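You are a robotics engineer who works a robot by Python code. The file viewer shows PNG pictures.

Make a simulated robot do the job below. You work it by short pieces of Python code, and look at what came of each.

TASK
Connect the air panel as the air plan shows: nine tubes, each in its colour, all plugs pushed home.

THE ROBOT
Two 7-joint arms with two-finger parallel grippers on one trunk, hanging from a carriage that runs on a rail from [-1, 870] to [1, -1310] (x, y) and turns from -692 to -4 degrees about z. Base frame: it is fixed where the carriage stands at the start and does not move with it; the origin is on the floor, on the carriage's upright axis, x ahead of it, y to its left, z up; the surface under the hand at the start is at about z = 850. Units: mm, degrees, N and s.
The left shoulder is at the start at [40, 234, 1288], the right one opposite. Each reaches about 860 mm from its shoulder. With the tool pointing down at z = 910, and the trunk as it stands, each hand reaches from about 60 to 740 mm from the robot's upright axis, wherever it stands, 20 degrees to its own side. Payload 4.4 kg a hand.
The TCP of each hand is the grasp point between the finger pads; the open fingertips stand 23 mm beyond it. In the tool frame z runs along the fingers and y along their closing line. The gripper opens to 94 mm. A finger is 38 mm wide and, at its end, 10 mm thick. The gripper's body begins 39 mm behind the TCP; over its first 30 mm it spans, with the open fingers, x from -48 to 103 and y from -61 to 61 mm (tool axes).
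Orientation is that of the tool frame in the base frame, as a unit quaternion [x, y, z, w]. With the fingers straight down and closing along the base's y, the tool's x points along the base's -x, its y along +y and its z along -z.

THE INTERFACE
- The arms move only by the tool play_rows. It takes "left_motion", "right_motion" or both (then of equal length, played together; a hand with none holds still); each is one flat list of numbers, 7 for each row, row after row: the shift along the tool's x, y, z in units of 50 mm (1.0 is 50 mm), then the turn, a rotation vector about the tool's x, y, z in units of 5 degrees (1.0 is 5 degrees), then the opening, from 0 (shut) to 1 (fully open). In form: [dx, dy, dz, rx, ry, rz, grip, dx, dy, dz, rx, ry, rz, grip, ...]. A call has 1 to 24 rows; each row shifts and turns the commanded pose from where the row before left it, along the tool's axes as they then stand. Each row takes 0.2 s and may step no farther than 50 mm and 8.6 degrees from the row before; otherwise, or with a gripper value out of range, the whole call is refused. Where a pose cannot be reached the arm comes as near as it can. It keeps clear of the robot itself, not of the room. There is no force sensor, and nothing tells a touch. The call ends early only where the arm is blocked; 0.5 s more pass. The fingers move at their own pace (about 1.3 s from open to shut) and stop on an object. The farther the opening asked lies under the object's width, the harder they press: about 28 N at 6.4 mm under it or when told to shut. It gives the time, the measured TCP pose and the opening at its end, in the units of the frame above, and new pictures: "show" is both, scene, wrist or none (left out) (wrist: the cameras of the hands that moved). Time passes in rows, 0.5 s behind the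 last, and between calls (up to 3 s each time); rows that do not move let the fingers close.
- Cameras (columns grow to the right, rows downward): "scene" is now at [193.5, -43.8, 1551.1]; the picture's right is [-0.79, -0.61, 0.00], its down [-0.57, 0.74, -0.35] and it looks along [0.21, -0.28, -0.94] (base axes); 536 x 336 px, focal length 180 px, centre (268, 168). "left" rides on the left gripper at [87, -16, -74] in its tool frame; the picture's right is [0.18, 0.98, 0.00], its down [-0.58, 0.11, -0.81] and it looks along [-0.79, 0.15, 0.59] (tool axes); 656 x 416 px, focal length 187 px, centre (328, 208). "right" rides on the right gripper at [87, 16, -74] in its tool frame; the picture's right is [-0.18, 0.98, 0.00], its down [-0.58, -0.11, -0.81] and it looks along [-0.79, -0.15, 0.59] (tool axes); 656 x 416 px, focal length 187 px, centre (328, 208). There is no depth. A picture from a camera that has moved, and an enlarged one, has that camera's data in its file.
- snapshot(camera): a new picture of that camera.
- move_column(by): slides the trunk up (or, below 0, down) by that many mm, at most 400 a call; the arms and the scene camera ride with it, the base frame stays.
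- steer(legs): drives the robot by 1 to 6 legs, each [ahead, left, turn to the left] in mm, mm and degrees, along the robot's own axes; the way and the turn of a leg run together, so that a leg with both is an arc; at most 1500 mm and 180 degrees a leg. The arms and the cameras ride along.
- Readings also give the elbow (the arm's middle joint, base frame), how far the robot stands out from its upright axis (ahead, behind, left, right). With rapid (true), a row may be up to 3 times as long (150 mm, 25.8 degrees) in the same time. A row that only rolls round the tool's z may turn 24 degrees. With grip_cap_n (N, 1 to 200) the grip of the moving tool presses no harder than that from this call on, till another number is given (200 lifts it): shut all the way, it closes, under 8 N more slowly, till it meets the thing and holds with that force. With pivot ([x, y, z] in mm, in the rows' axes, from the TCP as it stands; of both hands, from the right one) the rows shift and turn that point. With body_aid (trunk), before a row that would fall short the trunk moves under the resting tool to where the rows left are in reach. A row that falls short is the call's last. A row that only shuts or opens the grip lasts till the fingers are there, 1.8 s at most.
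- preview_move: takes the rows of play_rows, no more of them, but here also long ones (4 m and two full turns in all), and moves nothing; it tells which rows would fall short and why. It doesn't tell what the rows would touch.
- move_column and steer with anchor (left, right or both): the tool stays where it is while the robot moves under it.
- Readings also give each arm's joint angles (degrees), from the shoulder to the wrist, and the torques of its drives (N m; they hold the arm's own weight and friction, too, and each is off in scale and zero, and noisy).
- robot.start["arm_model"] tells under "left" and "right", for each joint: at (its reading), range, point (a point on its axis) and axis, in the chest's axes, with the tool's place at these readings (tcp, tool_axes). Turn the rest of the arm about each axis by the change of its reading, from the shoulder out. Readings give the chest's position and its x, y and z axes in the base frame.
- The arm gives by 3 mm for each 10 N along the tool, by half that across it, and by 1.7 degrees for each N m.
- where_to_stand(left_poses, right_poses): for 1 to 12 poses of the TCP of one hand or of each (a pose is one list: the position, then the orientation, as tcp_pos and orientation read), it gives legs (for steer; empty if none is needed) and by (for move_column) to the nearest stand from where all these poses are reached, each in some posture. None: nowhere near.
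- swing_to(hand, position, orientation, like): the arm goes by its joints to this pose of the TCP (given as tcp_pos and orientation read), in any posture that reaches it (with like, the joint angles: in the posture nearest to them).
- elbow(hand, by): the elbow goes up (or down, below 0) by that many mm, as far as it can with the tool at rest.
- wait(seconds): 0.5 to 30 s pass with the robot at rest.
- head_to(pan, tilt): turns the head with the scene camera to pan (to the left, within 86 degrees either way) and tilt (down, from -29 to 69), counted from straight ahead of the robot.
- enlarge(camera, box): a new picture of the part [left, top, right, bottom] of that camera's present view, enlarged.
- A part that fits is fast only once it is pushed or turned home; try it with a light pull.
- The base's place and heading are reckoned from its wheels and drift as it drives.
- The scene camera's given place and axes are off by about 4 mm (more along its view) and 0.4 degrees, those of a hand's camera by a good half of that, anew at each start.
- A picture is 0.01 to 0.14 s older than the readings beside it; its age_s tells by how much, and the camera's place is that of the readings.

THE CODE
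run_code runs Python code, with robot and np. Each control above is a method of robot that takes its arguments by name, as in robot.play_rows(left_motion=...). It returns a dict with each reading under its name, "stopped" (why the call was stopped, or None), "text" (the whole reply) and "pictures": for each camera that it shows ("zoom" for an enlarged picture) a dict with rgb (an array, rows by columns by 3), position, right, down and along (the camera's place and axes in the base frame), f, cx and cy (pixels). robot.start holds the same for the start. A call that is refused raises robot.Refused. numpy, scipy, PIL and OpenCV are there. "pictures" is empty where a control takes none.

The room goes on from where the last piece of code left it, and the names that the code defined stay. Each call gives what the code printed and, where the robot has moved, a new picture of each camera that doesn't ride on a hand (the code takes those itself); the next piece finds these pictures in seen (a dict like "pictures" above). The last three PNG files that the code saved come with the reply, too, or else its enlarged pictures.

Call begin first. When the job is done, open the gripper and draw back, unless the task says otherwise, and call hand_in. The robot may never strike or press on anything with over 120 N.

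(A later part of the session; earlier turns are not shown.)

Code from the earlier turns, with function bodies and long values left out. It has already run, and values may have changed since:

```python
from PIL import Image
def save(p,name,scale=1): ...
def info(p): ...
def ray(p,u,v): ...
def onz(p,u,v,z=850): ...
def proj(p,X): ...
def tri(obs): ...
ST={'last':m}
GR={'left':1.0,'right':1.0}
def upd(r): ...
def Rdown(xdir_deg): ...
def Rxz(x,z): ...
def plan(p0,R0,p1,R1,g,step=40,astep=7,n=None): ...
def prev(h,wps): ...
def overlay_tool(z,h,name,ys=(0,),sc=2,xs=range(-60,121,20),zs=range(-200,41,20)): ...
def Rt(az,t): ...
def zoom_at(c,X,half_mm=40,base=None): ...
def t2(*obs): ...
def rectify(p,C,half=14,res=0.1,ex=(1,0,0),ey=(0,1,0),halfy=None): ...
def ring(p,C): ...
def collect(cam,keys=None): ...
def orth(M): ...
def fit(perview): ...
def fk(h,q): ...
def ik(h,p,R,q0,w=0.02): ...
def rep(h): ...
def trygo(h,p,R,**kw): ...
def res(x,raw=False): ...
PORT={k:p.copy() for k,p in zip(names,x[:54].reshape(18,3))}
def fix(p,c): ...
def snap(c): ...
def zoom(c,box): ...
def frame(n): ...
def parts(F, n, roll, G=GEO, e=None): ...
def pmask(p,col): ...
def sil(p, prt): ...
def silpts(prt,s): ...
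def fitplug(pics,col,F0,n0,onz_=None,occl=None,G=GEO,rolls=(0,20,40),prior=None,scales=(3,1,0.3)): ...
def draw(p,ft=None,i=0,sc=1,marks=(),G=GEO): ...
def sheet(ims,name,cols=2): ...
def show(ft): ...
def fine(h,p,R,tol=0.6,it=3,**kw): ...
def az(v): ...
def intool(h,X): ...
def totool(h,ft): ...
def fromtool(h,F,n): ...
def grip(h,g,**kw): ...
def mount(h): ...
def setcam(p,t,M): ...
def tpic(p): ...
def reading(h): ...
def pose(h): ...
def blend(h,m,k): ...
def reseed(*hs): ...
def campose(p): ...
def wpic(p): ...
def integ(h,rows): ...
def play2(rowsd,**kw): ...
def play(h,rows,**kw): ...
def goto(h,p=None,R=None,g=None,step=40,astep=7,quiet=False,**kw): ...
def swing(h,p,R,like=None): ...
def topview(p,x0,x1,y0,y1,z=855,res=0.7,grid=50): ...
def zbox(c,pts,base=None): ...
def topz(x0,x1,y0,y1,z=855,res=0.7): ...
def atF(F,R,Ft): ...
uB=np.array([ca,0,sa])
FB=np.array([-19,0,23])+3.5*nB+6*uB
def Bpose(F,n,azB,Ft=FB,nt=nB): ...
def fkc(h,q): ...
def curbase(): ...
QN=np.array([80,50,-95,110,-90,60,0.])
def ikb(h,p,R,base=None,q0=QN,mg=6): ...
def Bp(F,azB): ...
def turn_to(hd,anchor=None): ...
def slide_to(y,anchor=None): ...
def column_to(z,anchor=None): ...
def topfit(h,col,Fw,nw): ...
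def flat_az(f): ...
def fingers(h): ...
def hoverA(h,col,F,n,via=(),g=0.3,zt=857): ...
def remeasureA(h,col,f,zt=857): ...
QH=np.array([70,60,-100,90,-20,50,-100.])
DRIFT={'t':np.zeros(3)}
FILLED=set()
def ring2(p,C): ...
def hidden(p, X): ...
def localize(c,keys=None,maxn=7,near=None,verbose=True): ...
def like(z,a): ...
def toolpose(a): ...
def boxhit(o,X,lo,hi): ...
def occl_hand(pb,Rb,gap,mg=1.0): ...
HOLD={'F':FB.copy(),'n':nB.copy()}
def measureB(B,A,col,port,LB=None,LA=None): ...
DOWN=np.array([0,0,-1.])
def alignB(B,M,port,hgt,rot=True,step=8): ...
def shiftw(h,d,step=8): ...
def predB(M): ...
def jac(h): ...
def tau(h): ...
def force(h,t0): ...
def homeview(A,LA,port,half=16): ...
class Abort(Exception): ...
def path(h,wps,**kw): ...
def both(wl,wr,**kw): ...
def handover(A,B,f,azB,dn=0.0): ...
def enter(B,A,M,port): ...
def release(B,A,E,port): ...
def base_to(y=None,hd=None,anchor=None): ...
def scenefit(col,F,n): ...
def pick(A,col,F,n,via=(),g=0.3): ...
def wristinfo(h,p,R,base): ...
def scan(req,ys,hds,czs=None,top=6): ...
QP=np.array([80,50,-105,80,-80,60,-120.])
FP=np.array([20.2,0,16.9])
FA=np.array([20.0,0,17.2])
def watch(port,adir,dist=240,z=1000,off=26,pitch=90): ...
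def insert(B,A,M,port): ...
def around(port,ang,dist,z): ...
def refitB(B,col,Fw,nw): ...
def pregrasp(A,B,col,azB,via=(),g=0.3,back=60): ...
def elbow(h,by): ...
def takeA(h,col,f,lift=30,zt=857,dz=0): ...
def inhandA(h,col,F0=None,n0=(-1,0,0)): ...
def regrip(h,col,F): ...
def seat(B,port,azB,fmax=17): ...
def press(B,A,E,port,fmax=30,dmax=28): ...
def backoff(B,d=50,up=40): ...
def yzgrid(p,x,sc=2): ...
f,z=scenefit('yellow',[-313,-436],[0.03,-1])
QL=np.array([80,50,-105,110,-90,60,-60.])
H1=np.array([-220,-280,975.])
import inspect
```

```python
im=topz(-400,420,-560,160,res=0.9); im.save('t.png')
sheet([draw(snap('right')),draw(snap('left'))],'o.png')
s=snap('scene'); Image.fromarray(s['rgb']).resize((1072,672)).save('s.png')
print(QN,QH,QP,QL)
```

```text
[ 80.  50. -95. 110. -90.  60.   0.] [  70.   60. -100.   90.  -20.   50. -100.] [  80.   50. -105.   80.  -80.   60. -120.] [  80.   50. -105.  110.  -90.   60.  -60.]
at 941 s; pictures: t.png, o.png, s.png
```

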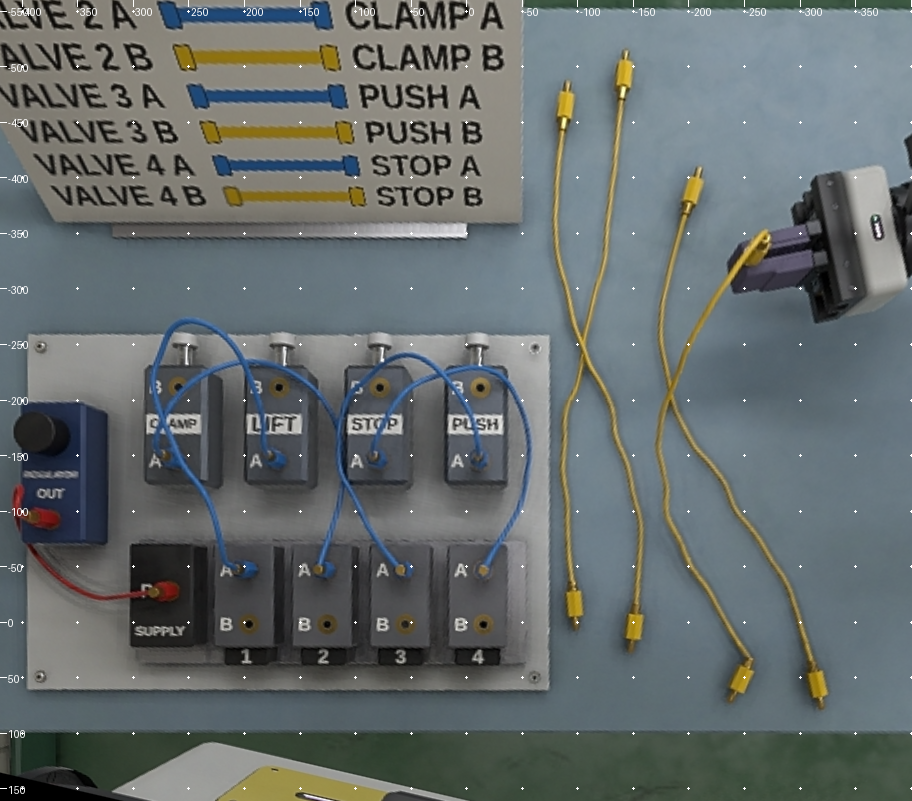

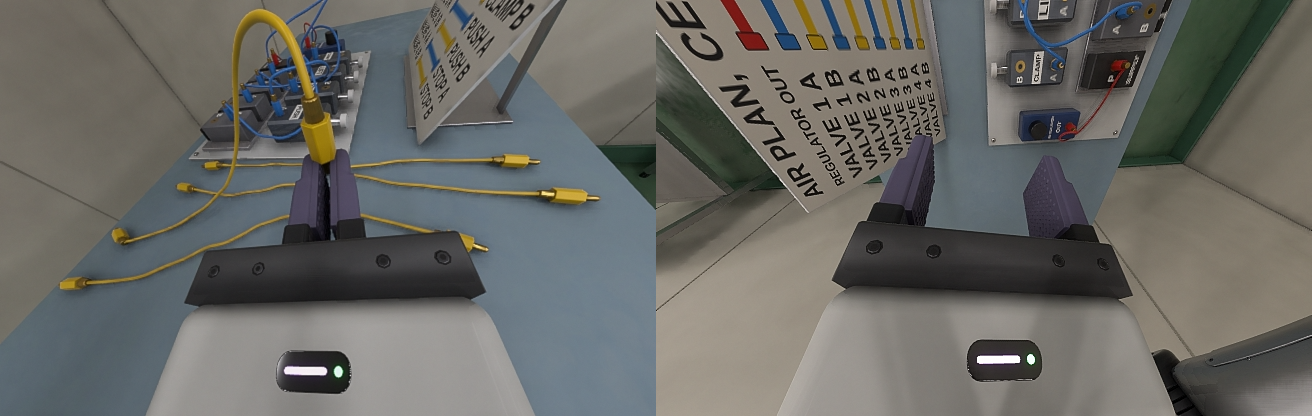

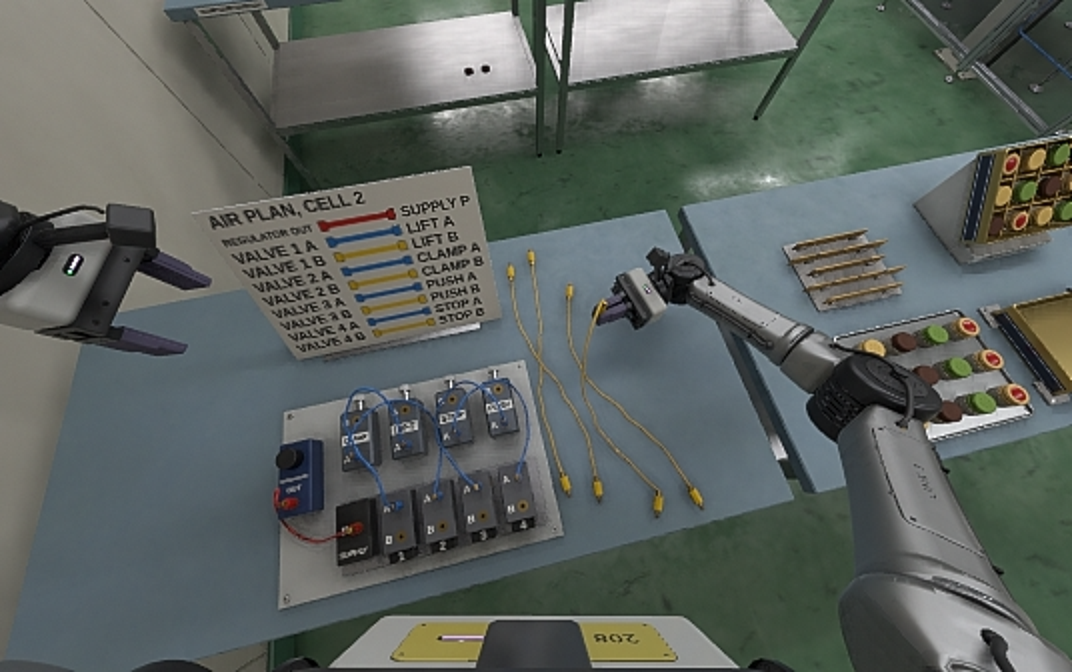

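```python
azB=130
Fw,nw=fromtool('right',FA,np.array([-1.,0,0])); pB,RB=Bpose(Fw,nw,azB); print(Fw,nw,pB,RB.apply(uB),uB)
via=[(np.array([100,-300,1190.]),Rt(150,25)),(np.array([-110,-345,1110.]),Rt(135,33))]
print(prev('left',via+[(pB-RB.apply(uB)*60,RB),(pB,RB)]))
fH=pregrasp('right','left','yellow',azB,via=via)
```

```text
[-220.623 -280.472  975.248] [ 0.003  0.    -1.   ] [-218.385 -283.261 1008.492] [-0.643  0.766 -0.002] [0.819 0.    0.574]
every row is in reach
inhand A {'F': array([19.41,  0.29, 18.15]), 'n': array([-1.   , -0.002, -0.007]), 'roll': -18.0, 'rms': 0.143, 'N': [96]}
left at [-177.4 -330.5 1010.7] err [ 0.5 -1.4  0.6] ang 0.33 gap 27.9 J [77, 12, -92, 74, -67, 68, -73] elb [188, -293, 1197]
refit {'F': array([-219.32, -280.37,  975.09]), 'n': array([-0.001, -0.001, -1.   ]), 'roll': 28.2, 'rms': 0.068, 'N': [66]} shift [-0.4  0.   0. ]
at 946 s; pictures: scene, o.png
```

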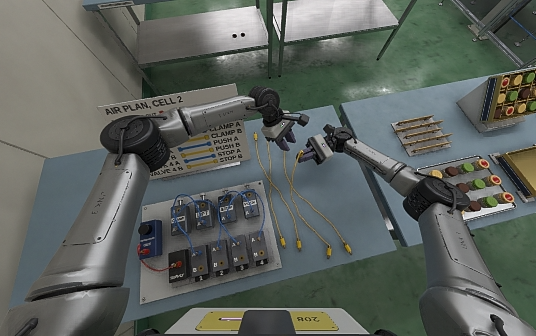

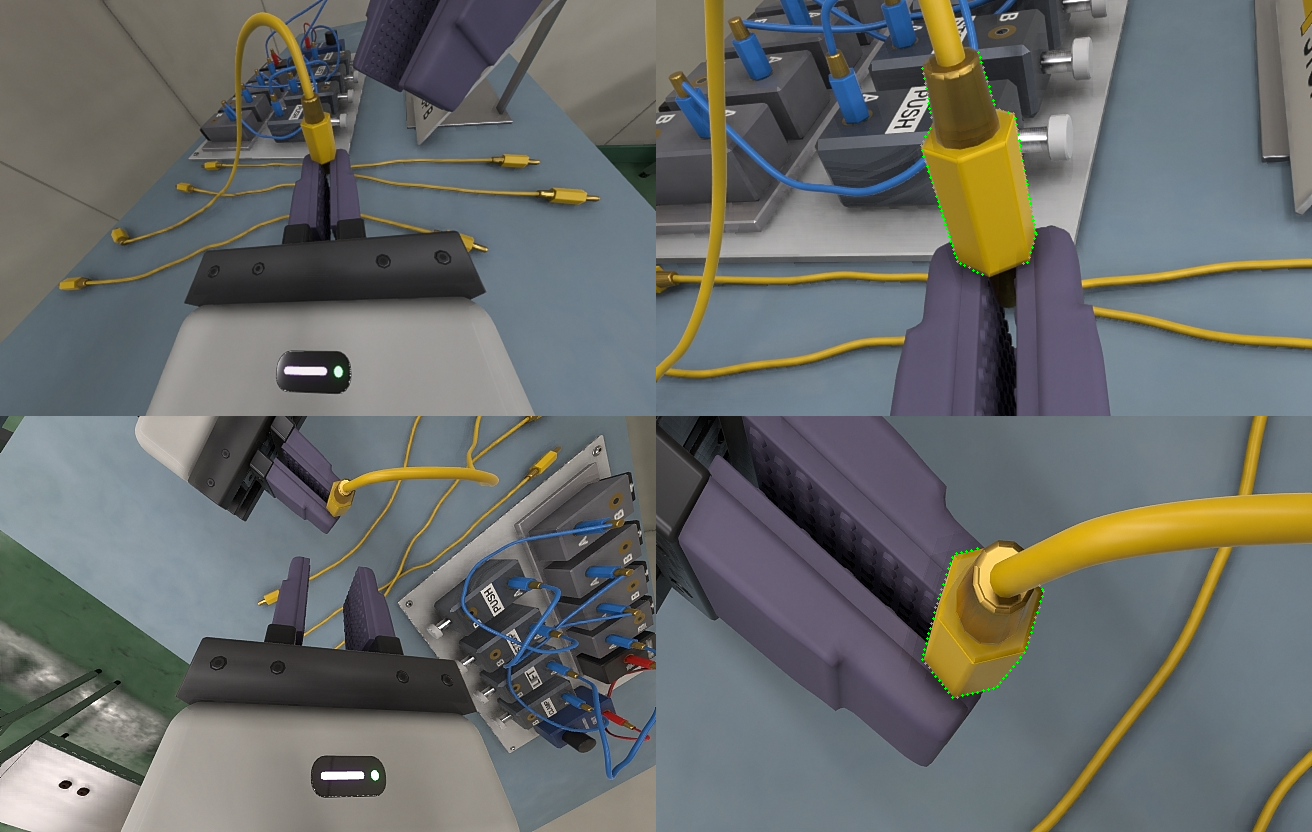

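```python
im=handover('right','left',fH,azB,dn=0.8)
fN,zN=scenefit('yellow',(-235,48),(np.cos(np.radians(60)),np.sin(np.radians(60))))
sheet([im,draw(snap('right')),draw(snap('left')),draw(zN,fN)],'o.png')
print(az(-fN['n']))
```

```text
left at [-216.9 -282.3 1007.2] err [ 0.   0.8 -0.3] ang 0.29 gap 27.9 J [76, 7, -93, 77, -69, 64, -66] elb [160, -287, 1195]
left gap 13.4 None
right gap 27.9 None
right at [-284.5 -293.8  952.2] err [1.2 0.3 0.7] ang 0.17 gap 27.9 J [53, 35, -78, 60, -20, 88, -113] elb [-481, -33, 1091]
scene {'F': array([-246.68,   58.54,  857.  ]), 'n': array([0.586, 0.811, 0.   ]), 'roll': 253.8, 'rms': 0.563, 'N': [140]}
-125.85307311874786
at 953 s; pictures: scene, o.png
```

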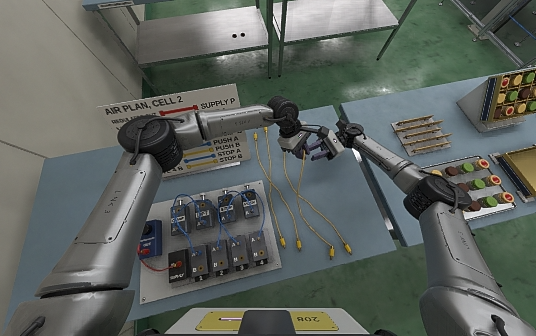

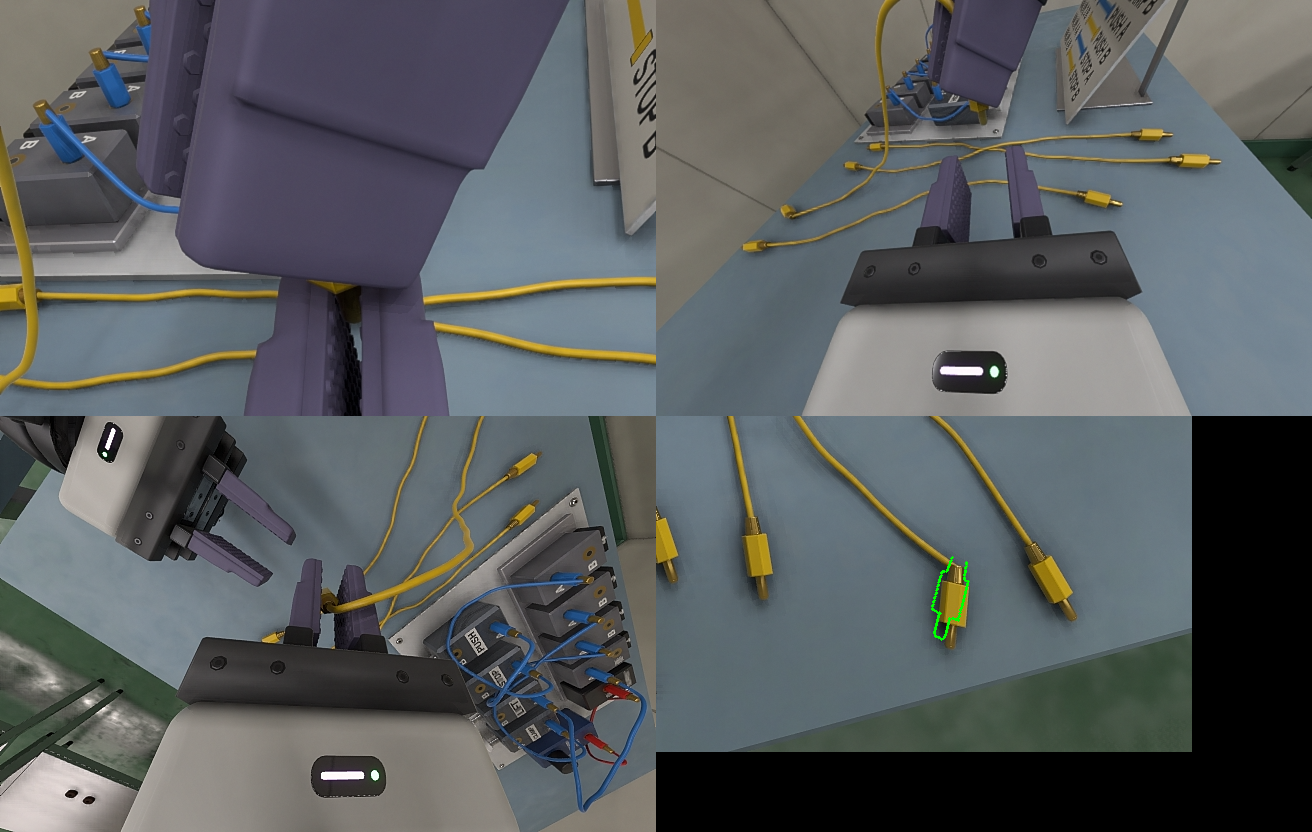

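```python
fN,zN=scenefit('yellow',(-248,64),(np.cos(np.radians(66)),np.sin(np.radians(66))))
print(az(-fN['n'])); sheet([draw(zN,fN)],'o.png')
Rp=Rdown(az(-fN['n'])); Tp=fN['F']-Rp.apply(FP)
pL,RL=pose('left'); qL=np.array(ST['last']['left_joint angles'])
o=scan([('right',Tp,Rp,QL),('left',pL,RL,qL)],[200,250,300,350,400],[-125,-115,-105,-95])
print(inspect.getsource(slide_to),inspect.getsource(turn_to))
```

```text
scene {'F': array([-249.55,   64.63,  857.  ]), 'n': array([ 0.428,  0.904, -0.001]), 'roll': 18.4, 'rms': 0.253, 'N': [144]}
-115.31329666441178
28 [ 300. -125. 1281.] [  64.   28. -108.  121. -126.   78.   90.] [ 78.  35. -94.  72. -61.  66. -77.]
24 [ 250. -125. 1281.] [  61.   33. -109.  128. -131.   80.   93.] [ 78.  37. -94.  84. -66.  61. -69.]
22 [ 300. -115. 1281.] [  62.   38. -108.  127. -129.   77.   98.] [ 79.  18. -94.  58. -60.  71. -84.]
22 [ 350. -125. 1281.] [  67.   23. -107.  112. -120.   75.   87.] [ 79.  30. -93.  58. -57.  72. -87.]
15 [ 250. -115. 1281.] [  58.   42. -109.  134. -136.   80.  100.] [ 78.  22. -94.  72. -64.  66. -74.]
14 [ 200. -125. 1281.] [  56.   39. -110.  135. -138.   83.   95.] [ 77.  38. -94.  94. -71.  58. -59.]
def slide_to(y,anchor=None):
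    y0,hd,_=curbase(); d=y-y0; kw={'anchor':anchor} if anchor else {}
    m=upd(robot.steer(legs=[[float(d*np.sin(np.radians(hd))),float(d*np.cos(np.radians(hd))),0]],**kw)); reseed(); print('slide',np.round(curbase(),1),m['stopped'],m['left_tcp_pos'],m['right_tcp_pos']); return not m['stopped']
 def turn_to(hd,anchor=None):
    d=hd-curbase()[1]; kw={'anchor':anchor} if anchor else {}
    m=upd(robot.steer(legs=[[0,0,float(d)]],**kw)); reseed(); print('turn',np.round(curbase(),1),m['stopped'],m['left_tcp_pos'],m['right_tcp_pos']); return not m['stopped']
at 953 s; pictures: o.png
```

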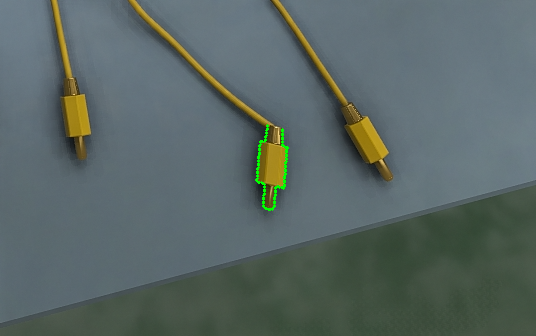

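```python
path('right',[(np.array([-320,-280,1000.]),Rt(0,80)),(np.array([-330,-170,1030.]),Rt(-45,45))])
base_to(300,-120,anchor='both')
rep('left');rep('right')
via=[(np.array([-290,-20,1000.]),Rt(-90,15))]
fh,a=hoverA('right','yellow',fN['F'],fN['n'],via=via)
sheet([draw(snap('right')),draw(a,fh)],'o.png')
```

```text
right at [-329.9 -170.1 1030.2] err [ 0.1 -0.1  0.2] ang 0.3 gap 27.9 J [81, 76, -107, 131, -110, 27, 2] elb [-611, 145, 1250]
slide [ 299.1 -103.  1279. ] None [-217.1, -282.2, 1007.1] [-329.8, -170.3, 1029.7]
turn [ 298.6 -120.1 1278.5] None [-220.1, -282.6, 1008.4] [-330.4, -170.1, 1031.0]
left [-220.1, -282.6, 1008.4] [0.41, 0.863, 0.127, -0.268] J [76.0, 26.2, -87.5, 66.0, -65.9, 71.9, -78.6] elb [131.1, -212.0, 1194.3] gap 13.4 stop None
right [-330.4, -170.1, 1031.0] [0.852, -0.356, 0.354, 0.146] J [82.7, 34.5, -101.0, 94.0, -78.9, 32.6, -25.4] elb [-544.9, 199.1, 1230.3] gap 27.9 stop None
right at [-242.3   84.4  894.1] err [-1.4  1.5 -1.8] ang 0.11 gap 27.9 J [74, 30, -116, 127, -122, 72, 99] elb [-529, 188, 1168]
hover {'F': array([-258.34,   67.38,  856.95]), 'n': array([ 0.429,  0.903, -0.002]), 'roll': 18.4, 'rms': 0.194, 'N': [126]} shift [-8.8  2.8 -0.1]
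at 970 s; pictures: scene, o.png
```

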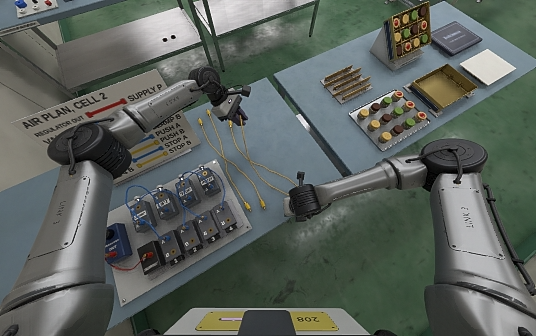

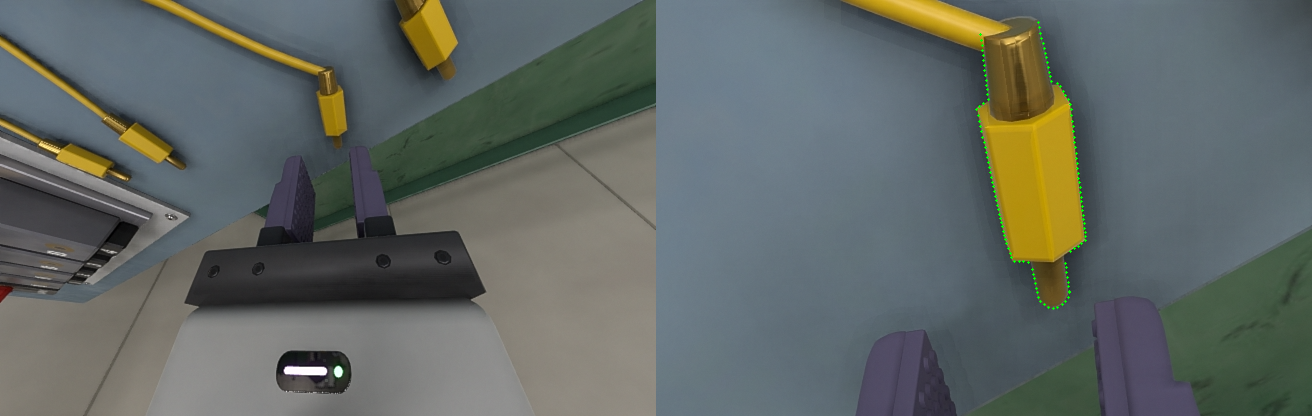

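```python
fA,a=takeA('right','yellow',fh)
sheet([draw(snap('right')),draw(a,fA)],'o.png'); print(DRIFT, ST['last']['right_finger_gap'])
```

```text
right at [-249.3   83.4  884.4] err [ 0.4 -2.2  1.5] ang 0.29 gap 27.9 J [73, 31, -117, 125, -124, 70, 98] elb [-531, 198, 1172]
remeasure {'F': array([-259.06,   67.99,  856.95]), 'n': array([ 0.431,  0.902, -0.003]), 'roll': 15.3, 'rms': 0.199, 'N': [119]} shift [-0.7  0.6  0. ]
right at [-249.8   85.8  874.3] err [ 0.5 -0.4  0.4] ang 0.32 gap 27.9 J [72, 31, -118, 124, -125, 70, 98] elb [-529, 196, 1165]
z error 0.1
right gap 4.8 None
right at [-253.9   78.7  904.2] err [-0.1 -0.3  0.3] ang 0.32 gap 4.8 J [76, 32, -116, 127, -121, 71, 98] elb [-536, 195, 1185]
inhand A {'F': array([19.81,  0.27, 18.12]), 'n': array([-1.   , -0.001, -0.016]), 'roll': 5.6, 'rms': 0.14, 'N': [97]}
{'t': array([0., 0., 0.])} 4.8
at 979 s; pictures: scene, o.png
```

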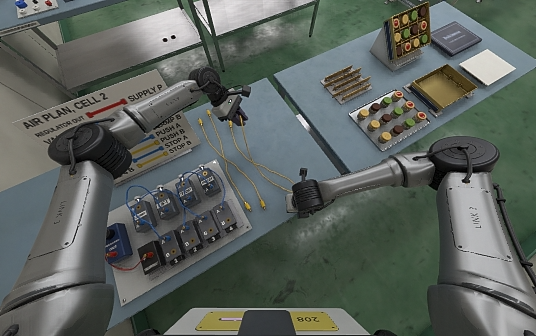

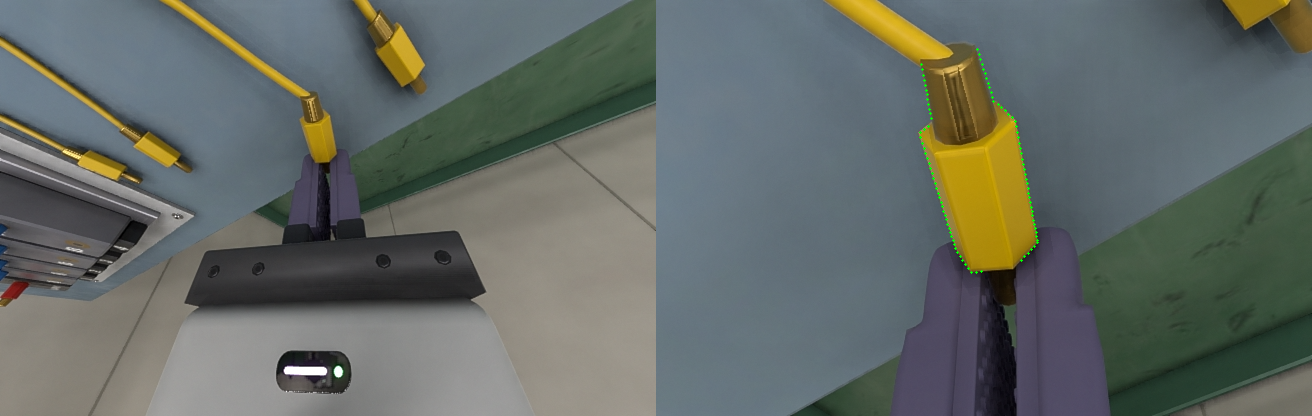

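```python
port='CB'
pB,RB=Bp(PORT[port]+[0,0,17],120)
for adir,off in [(165,26),(165,-26),(150,-26),(180,-26)]:
    pA,RA=watch(port,adir,230,1040,off); print(adir,off,pA)
    o=scan([('left',pB,RB,QH),('right',pA,RA,QH)],[200,260,320,380,440],[-110,-100,-90,-80,-70,-60],top=3)
s=snap('scene'); z=zoom_at('scene',[110,-130,920],150,s); sheet([draw(z,sc=2)],'o.png')
```

```text
165 26 [   1.287 -145.596 1020.   ]
42 [ 200. -110. 1277.] [  68.   81. -101.  116.  -71.   68. -106.] [  63.   20. -101.  100.  -10.   37. -113.]
42 [ 200. -100. 1277.] [  71.   67. -100.  110.  -71.   73. -106.] [  63.   30. -100.  108.   -5.   30. -119.]
38 [ 200.  -90. 1277.] [  73.   53. -100.  102.  -70.   77. -107.] [  61.   41. -100.  115.    3.   25. -129.]
165 -26 [   5.19 -131.03 1020.  ]
43 [ 260. -110. 1277.] [  71.   75. -100.  105.  -67.   72. -111.] [  56.   20. -101.  115.  -48.  -31.  -79.]
38 [ 320. -110. 1277.] [  73.   69. -100.   92.  -63.   77. -117.] [ 59.  17. -99. 105. -52. -25. -70.]
34 [ 260. -100. 1277.] [  73.   61. -100.   98.  -67.   77. -111.] [  56.   29. -101.  121.  -49.  -39.  -80.]
150 -26 [  31.53   -72.583 1020.   ]
36 [ 320. -110. 1277.] [  73.   69. -100.   92.  -63.   77. -117.] [  53.   13. -102.  115.  -42.  -52.  -89.]
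34 [ 320. -100. 1277.] [  75.   54. -100.   83.  -63.   81. -118.] [  53.   20. -102.  120.  -44.  -61.  -88.]
32 [ 260. -110. 1277.] [  71.   75. -100.  105.  -67.   72. -111.] [  47.   15. -104.  123.  -45.  -58.  -95.]
180 -26 [  -5.126 -194.302 1020.   ]
42 [ 200. -110. 1277.] [  68.   81. -101.  116.  -71.   68. -106.] [  60.   23. -100.  110.  -81.  -13.  -43.]
40 [ 200. -100. 1277.] [  71.   67. -100.  110.  -71.   73. -106.] [  59.   32. -100.  117.  -69.  -19.  -56.]
38 [ 260. -100. 1277.] [  73.   61. -100.   98.  -67.   77. -111.] [  46.   29.  -78.  106.  -17.    0. -113.]
at 979 s; pictures: o.png
```

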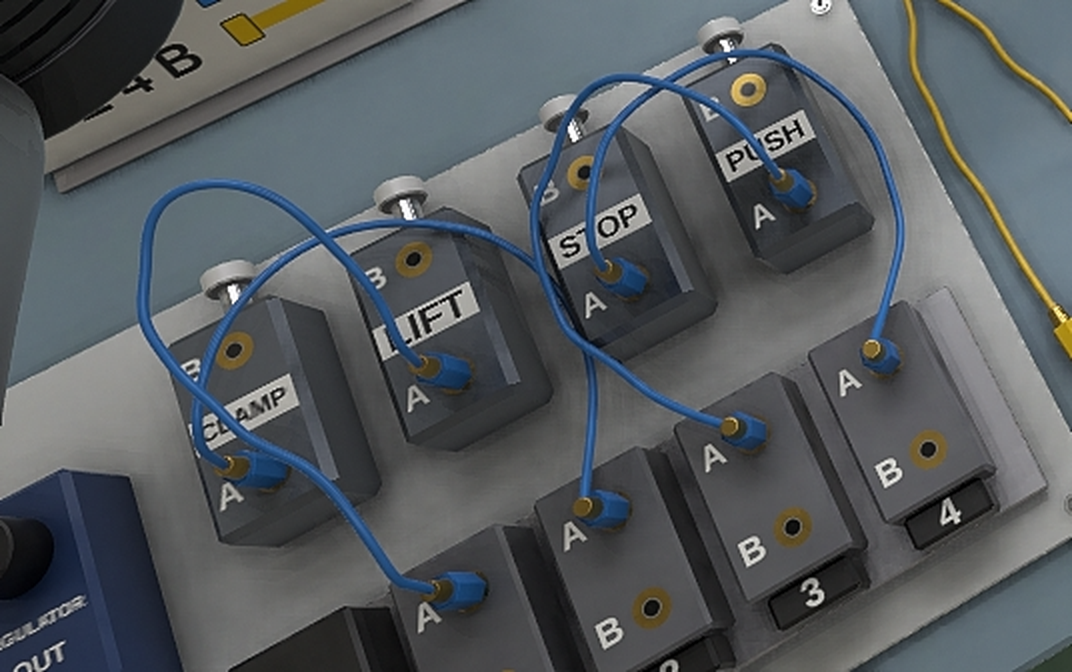

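```python
path('right',[(np.array([-270,30,980.]),Rt(-95,15)),(np.array([-290,-30,1040.]),Rt(-45,45)),(np.array([-270,-70,1050.]),Rt(-5,85))],step=30)
both([(np.array([-90,-310,1100.]),Rt(125,35))],[(np.array([-240,-100,1080.]),Rt(0,90))],step=30)
base_to(260,-105,anchor='both')
sheet([draw(snap('right')),draw(snap('left'))],'o.png'); rep('left');rep('right')
```

```text
right at [-269.8  -69.7 1049.8] err [ 0.2  0.3 -0.2] ang 0.28 gap 4.8 J [97, 24, -141, 92, -147, -62, 37] elb [-517, 147, 1304]
left at [ -89.1 -309.  1098.7] err [ 0.9  1.  -1.3] gap 13.4 J [81, 44, -83, 80, -61, 83, -82] elb [243, -217, 1240]
right at [-239.3 -100.2 1081.1] err [ 0.7 -0.2  1.1] gap 4.8 J [97, 19, -137, 86, -146, -69, 42] elb [-489, 123, 1301]
slide [ 260.  -120.1 1280.1] None [-90.5, -310.3, 1099.3] [-239.6, -100.1, 1081.0]
turn [ 260.1 -104.9 1280.1] None [-90.0, -309.2, 1099.2] [-239.3, -100.0, 1081.0]
left [-90.0, -309.2, 1099.2] [0.442, 0.846, 0.136, -0.267] J [81.6, 23.4, -83.2, 72.1, -63.9, 85.9, -83.1] elb [240.2, -210.9, 1230.3] gap 13.4 stop None
right [-239.3, -100.0, 1081.0] [0.708, 0.002, 0.707, -0.001] J [103.0, 43.4, -144.8, 108.4, -147.3, -59.2, 32.7] elb [-546.6, 72.0, 1320.6] gap 4.8 stop None
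at 991 s; pictures: scene, o.png
```

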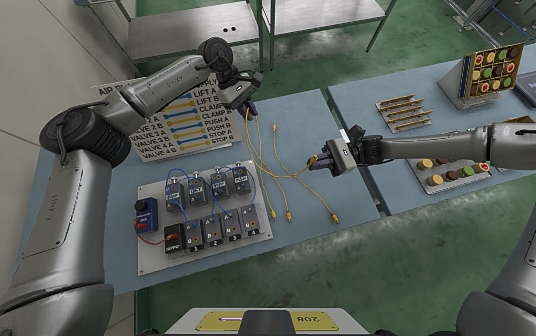

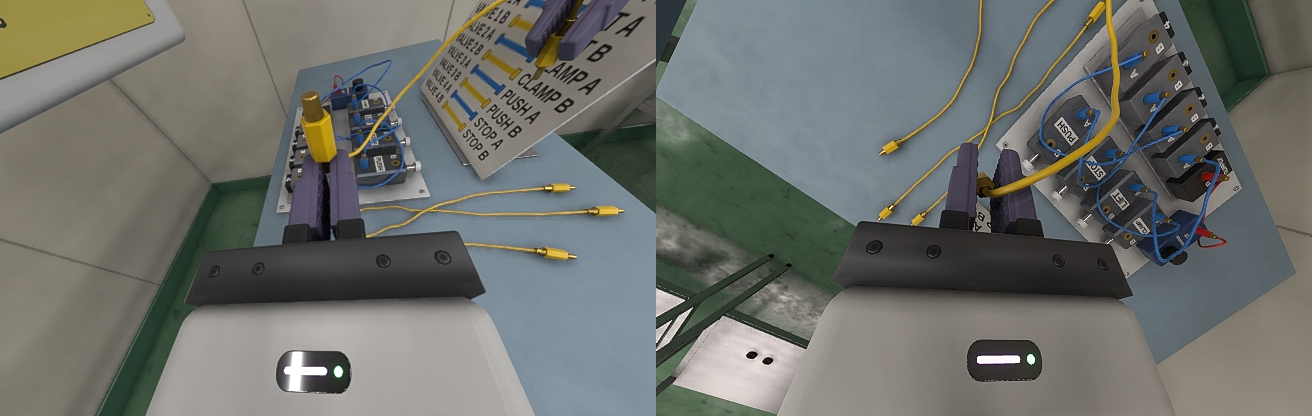

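```python
pA,RA=watch('CB',165,230,1040,26)
elbow('right',-90)
both([(np.array([60,-300,1120.]),Rt(122,35)),(np.array([250,-270,1100.]),Rt(120,35))],[(np.array([-140,-120,1100.]),Rt(5,90)),(pA+[-10,0,70],RA)],step=30)
sheet([draw(snap('right')),draw(snap('left'))],'o.png')
```

```text
right [-239.0, -99.9, 1080.8] [0.708, 0.001, 0.706, -0.001] J [90.8, 51.6, -125.8, 108.3, -163.2, -53.7, 47.1] elb [-569.1, 109.7, 1266.3] gap 4.8 stop None
left at [ 250.9 -269.9 1099.7] err [ 0.9  0.1 -0.3] gap 13.4 J [76, 67, -79, 94, -61, 98, -105] elb [496, -91, 1246]
right at [  -8.8 -146.4 1090.6] err [-0.1 -0.8  0.6] gap 4.8 J [88, 18, -119, 99, -149, -42, 43] elb [-419, -47, 1257]
at 995 s; pictures: scene, o.png
```

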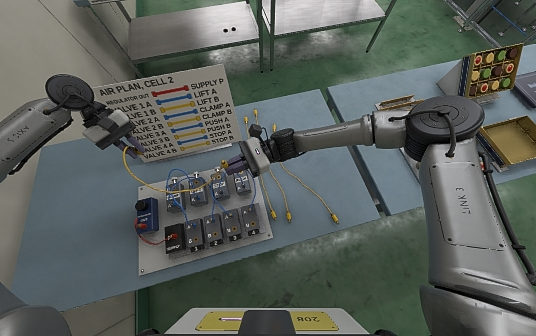

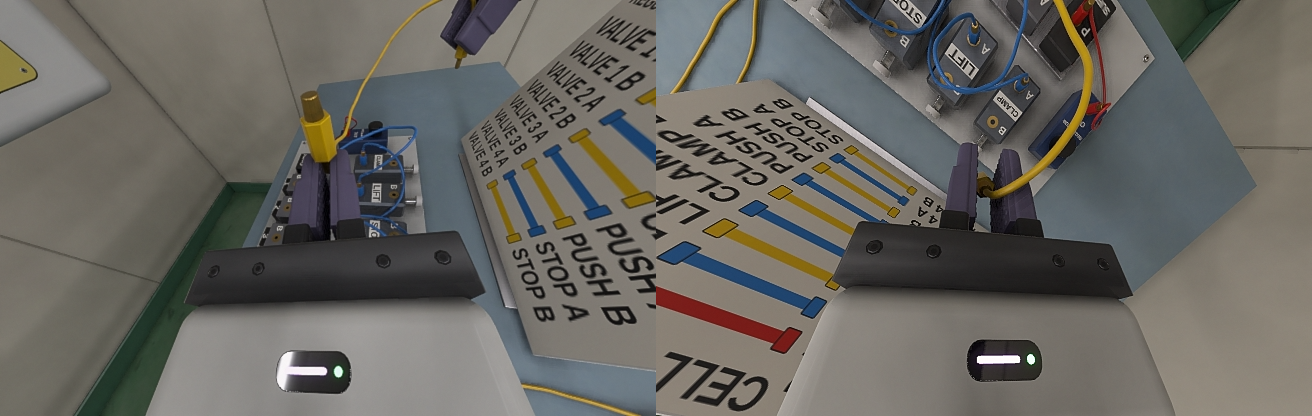

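```python
pB,RB=Bp(PORT['CB']+[8,-55,23],120)
both([(pB+[0,-5,60],RB),(pB,RB)],[(pA+[-5,0,40],RA),(pA+[0,0,15],RA)],step=20)
LB,_=localize('left',near=PORT['CB'],maxn=5); LA,_=localize('right',near=PORT['CB'],maxn=5)
sheet([draw(snap('right')),draw(snap('left')),draw(zoom_at('right',PORT['CB']+[0,-20,50],90))],'o.png')
```

```text
left at [ 250.4 -260.7  952.3] err [ 0.3 -0.7 -0.2] gap 13.4 J [64, 63, -86, 89, -68, 84, -115] elb [481, -94, 1198]
right at [   1.2 -145.8 1034.9] err [-0.1 -0.2 -0.1] gap 4.8 J [83, 14, -123, 93, -147, -45, 37] elb [-397, -52, 1221]
localize left ['CB'] corr [ 0.11 -1.09 -0.01 -0.01 -0.01 -0.  ] res 0.0
localize right ['CB', 'LB', 'SB', '1B', '2B'] corr [-2.13  0.94 -0.28  0.01  0.25  0.04] res 0.04000000000000001
at 998 s; pictures: scene, o.png
```

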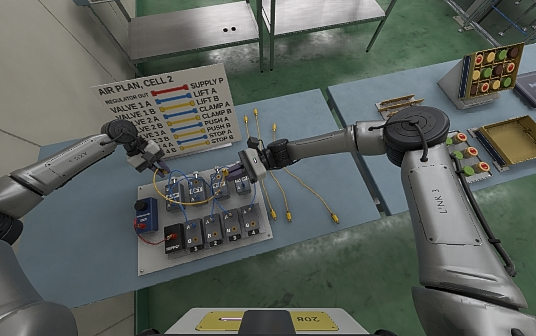

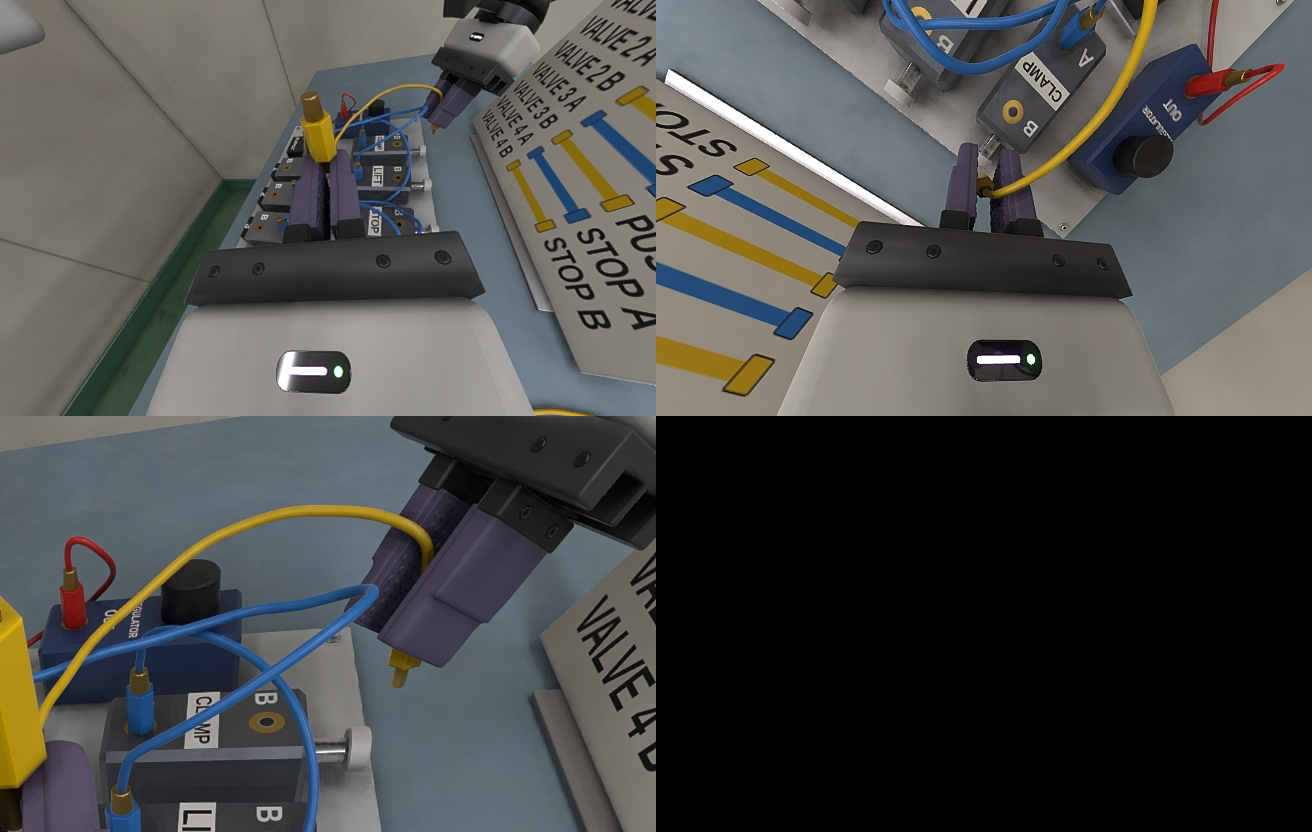

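```python
M=measureB('left','right','yellow','CB',LB,LA)
PORT['tmp']=PORT['CB']+np.array([11,-19,0.]); alignB('left',M,'tmp',7); del PORT['tmp']
LB,ob=localize('left',near=PORT['CB'],maxn=5)
M=measureB('left','right','yellow','CB',LB,LA)
sheet([draw(snap('right')),draw(snap('left')),draw(M['za'],M['f']),draw(like(zoom_at('left',PORT['CB'],40,LB),LB),marks=[PORT['CB']])],'o.png')
```

```text
plug {'F': array([ 249.  , -258.93,  920.13]), 'n': array([ 0.004, -0.011, -1.   ]), 'roll': -17.6, 'rms': 0.214, 'N': [50]}
 in tool [-15.8   0.   28.8] alpha 35.5  tip-port [  8.72 -57.23  10.91] F-port [  8.66 -57.09  23.91]
localize left ['CB', 'LB'] corr [-0.28 -1.01  0.23  0.   -0.04  0.05] res 0.010000000000000002
plug {'F': array([ 250.9 , -220.57,  916.17]), 'n': array([-0.001,  0.003, -1.   ]), 'roll': -20.6, 'rms': 0.195, 'N': [47]}
 in tool [-15.8   0.   29.6] alpha 35.5  tip-port [ 10.55 -18.69   6.96] F-port [ 10.56 -18.73  19.96]
at 999 s; pictures: scene, o.png
```

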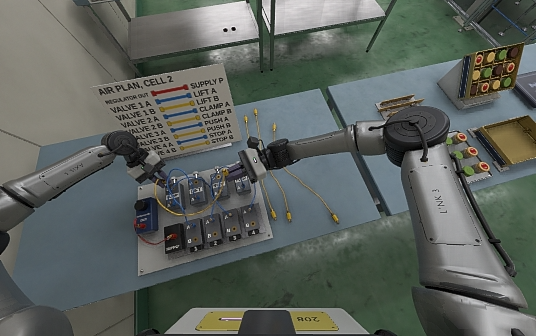

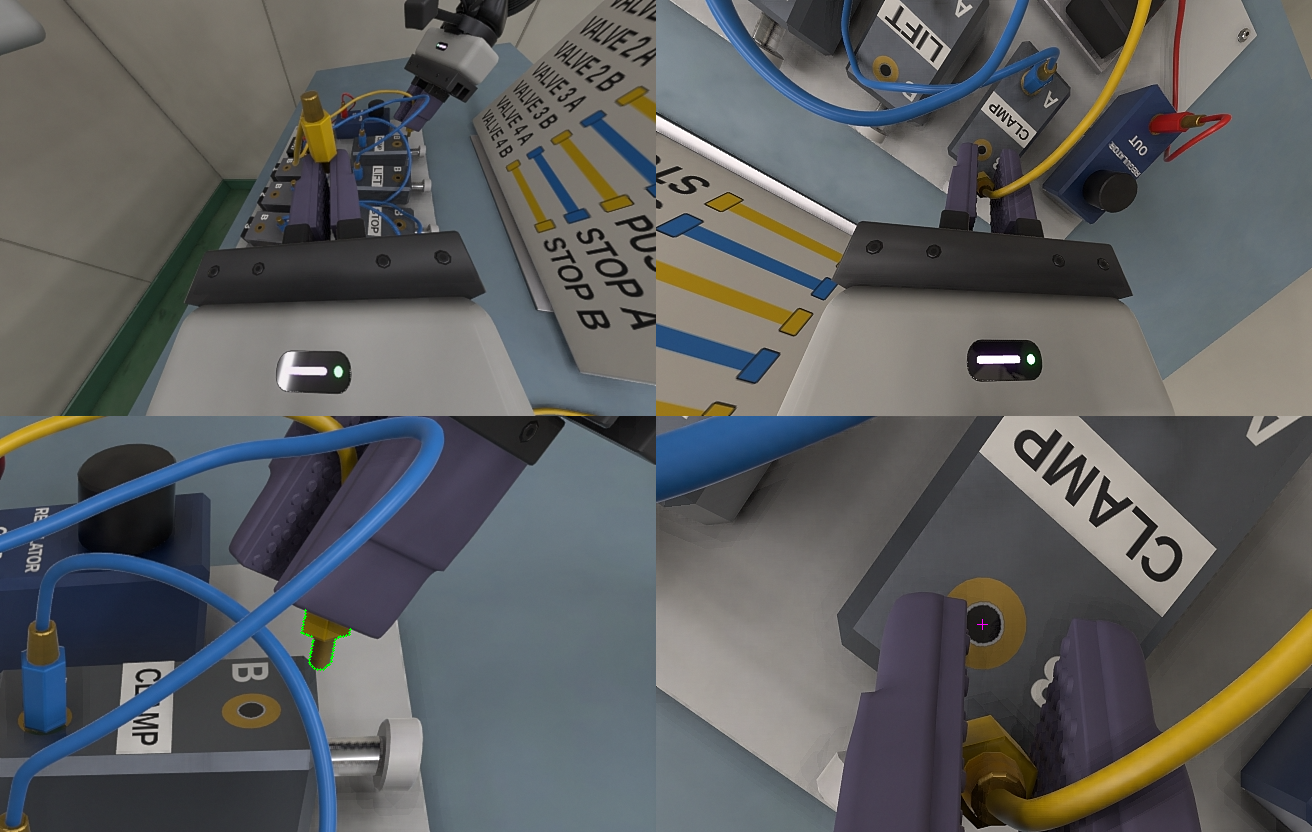

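```python
alignB('left',M,'CB',6)
LB,ob=localize('left',near=PORT['CB'],maxn=5)
M=measureB('left','right','yellow','CB',LB,LA)
sheet([draw(snap('right')),draw(snap('left')),draw(M['za'],M['f'],marks=[PORT['CB']]),draw(like(zoom_at('left',PORT['CB'],40,LB),LB),marks=[PORT['CB']])],'o.png')
```

```text
localize left ['LB'] corr [-0.15 -1.    0.01 -0.01 -0.01 -0.01] res 0.0
plug {'F': array([ 240.91, -202.5 ,  913.55]), 'n': array([-0.038,  0.062, -0.997]), 'roll': 110.8, 'rms': 0.313, 'N': [45]}
 in tool [-17.3   0.   30.3] alpha 31.3  tip-port [0.09 0.15 4.37] F-port [ 0.58 -0.65 17.34]
at 1000 s; pictures: scene, o.png
```

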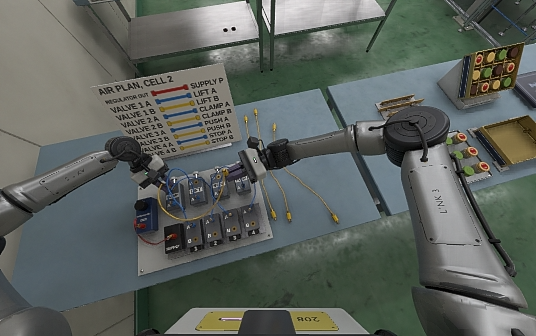

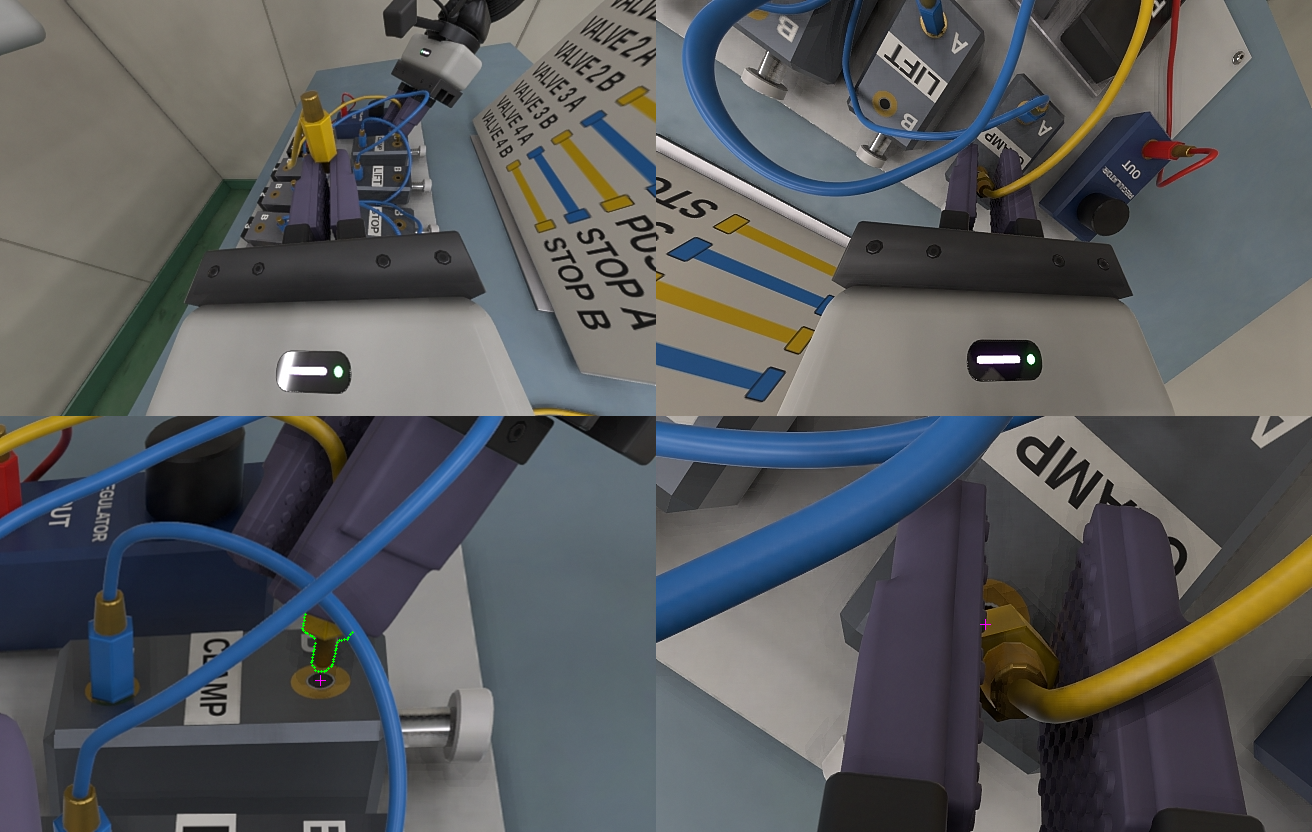

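```python
predB(M); print(M['tip']-PORT['CB'],M['n'])
insert('left','right',M,'CB')
```

```text
[0.186 0.    5.775] [-0.001 -0.001 -1.   ]
localize left ['LB'] corr [-0.64 -0.96  0.02 -0.   -0.01 -0.01] res 0.0
tip-port [-0.57  0.04  4.09] n [-0.002 -0.    -1.   ]
after 8 mm: dz -5.5 F [-1.3  1.4  4. ]
press [(5, -9.0, 11.0), (8, -12.5, 11.1), (11, -13.2, 13.9), (13, -13.2, 19.6), (15, -13.3, 26.1)]
pull [(0.1, 0.8), (0.1, -7.4)]
last press 0.0 [-1.1 10.  25.8]
relaxed [-1.6  0.7 -0.4]
left gap 25.6 None
left at [ 267.6 -249.5  970.4] err [ 1.6 -1.3  0. ] ang 0.14 gap 25.6 J [65, 66, -86, 92, -67, 85, -115] elb [496, -79, 1209]
at 1013 s; pictures: scene, o.png
```

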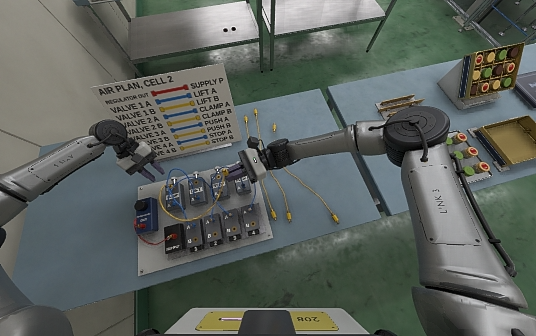

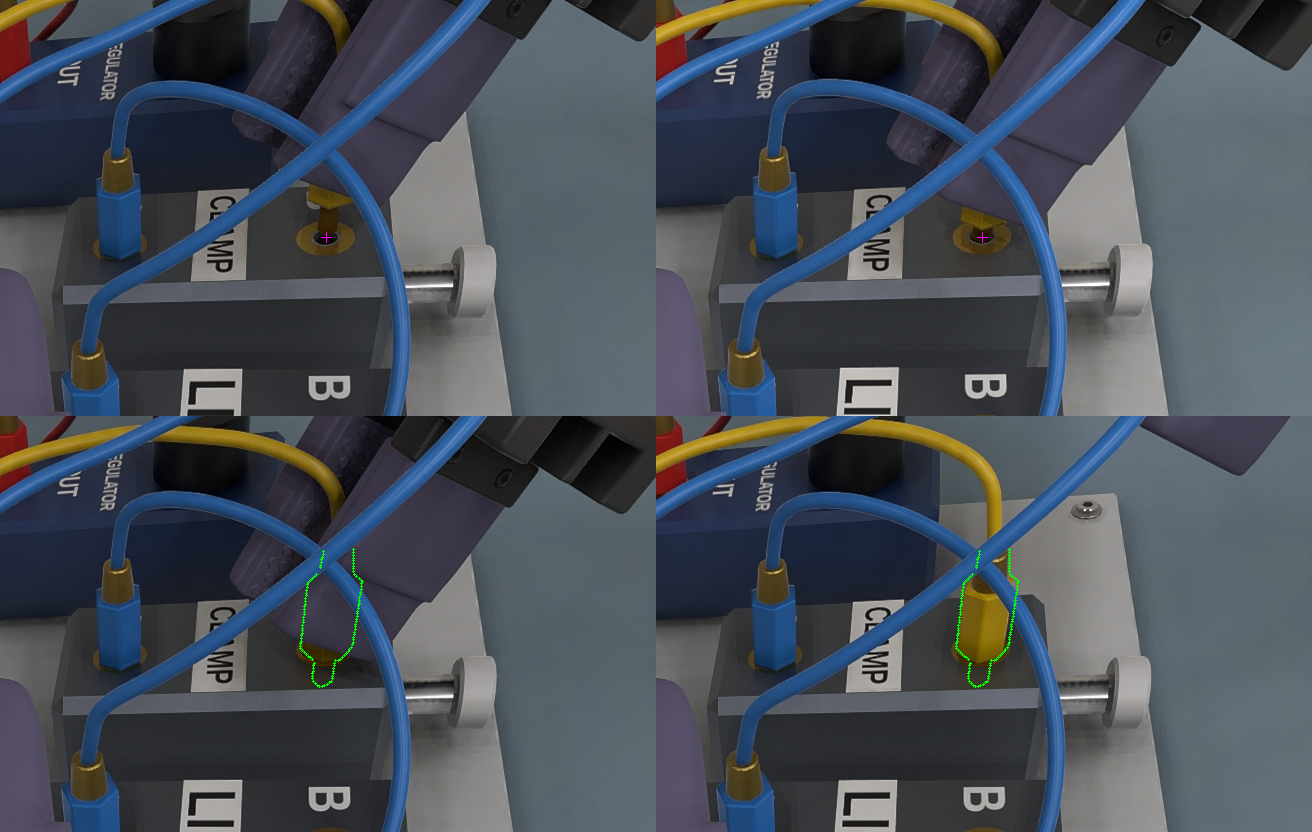

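```python
def seatfit(c,L,port,col):
    z=like(zoom_at(c,PORT[port]+[0,0,10],16,L),L)
    f=fitplug([z],col,PORT[port],DOWN,prior=lambda F,n:np.r_[(F-PORT[port])[:2]*3,n[:2]*100],occl=lambda p,X:X[:,2]<PORT[port][2]+0.3,rolls=(0,30),scales=(2,0.7,0.3))
    print(port,'F-port',(f['F']-PORT[port]).round(2),'rms',round(f['rms'],2)); return f,z
LA,_=localize('right',near=PORT['CB'],maxn=5); LB,_=localize('left',near=PORT['CB'],maxn=5)
f1,z1=seatfit('right',LA,'CB','yellow'); f2,z2=seatfit('left',LB,'CB','yellow')
sheet([draw(z1),draw(z1,f1),draw(z2),draw(z2,f2)],'o.png')
```

```text
localize right ['LB', 'SB', '1B', '2B'] corr [-1.83  0.5   0.04 -0.    0.24  0.02] res 0.05
localize left no rings
CB F-port [-0.   -0.06 -1.37] rms 0.33
CB F-port [-0.25 -0.09  5.57] rms 0.39
at 1013 s; pictures: o.png
```

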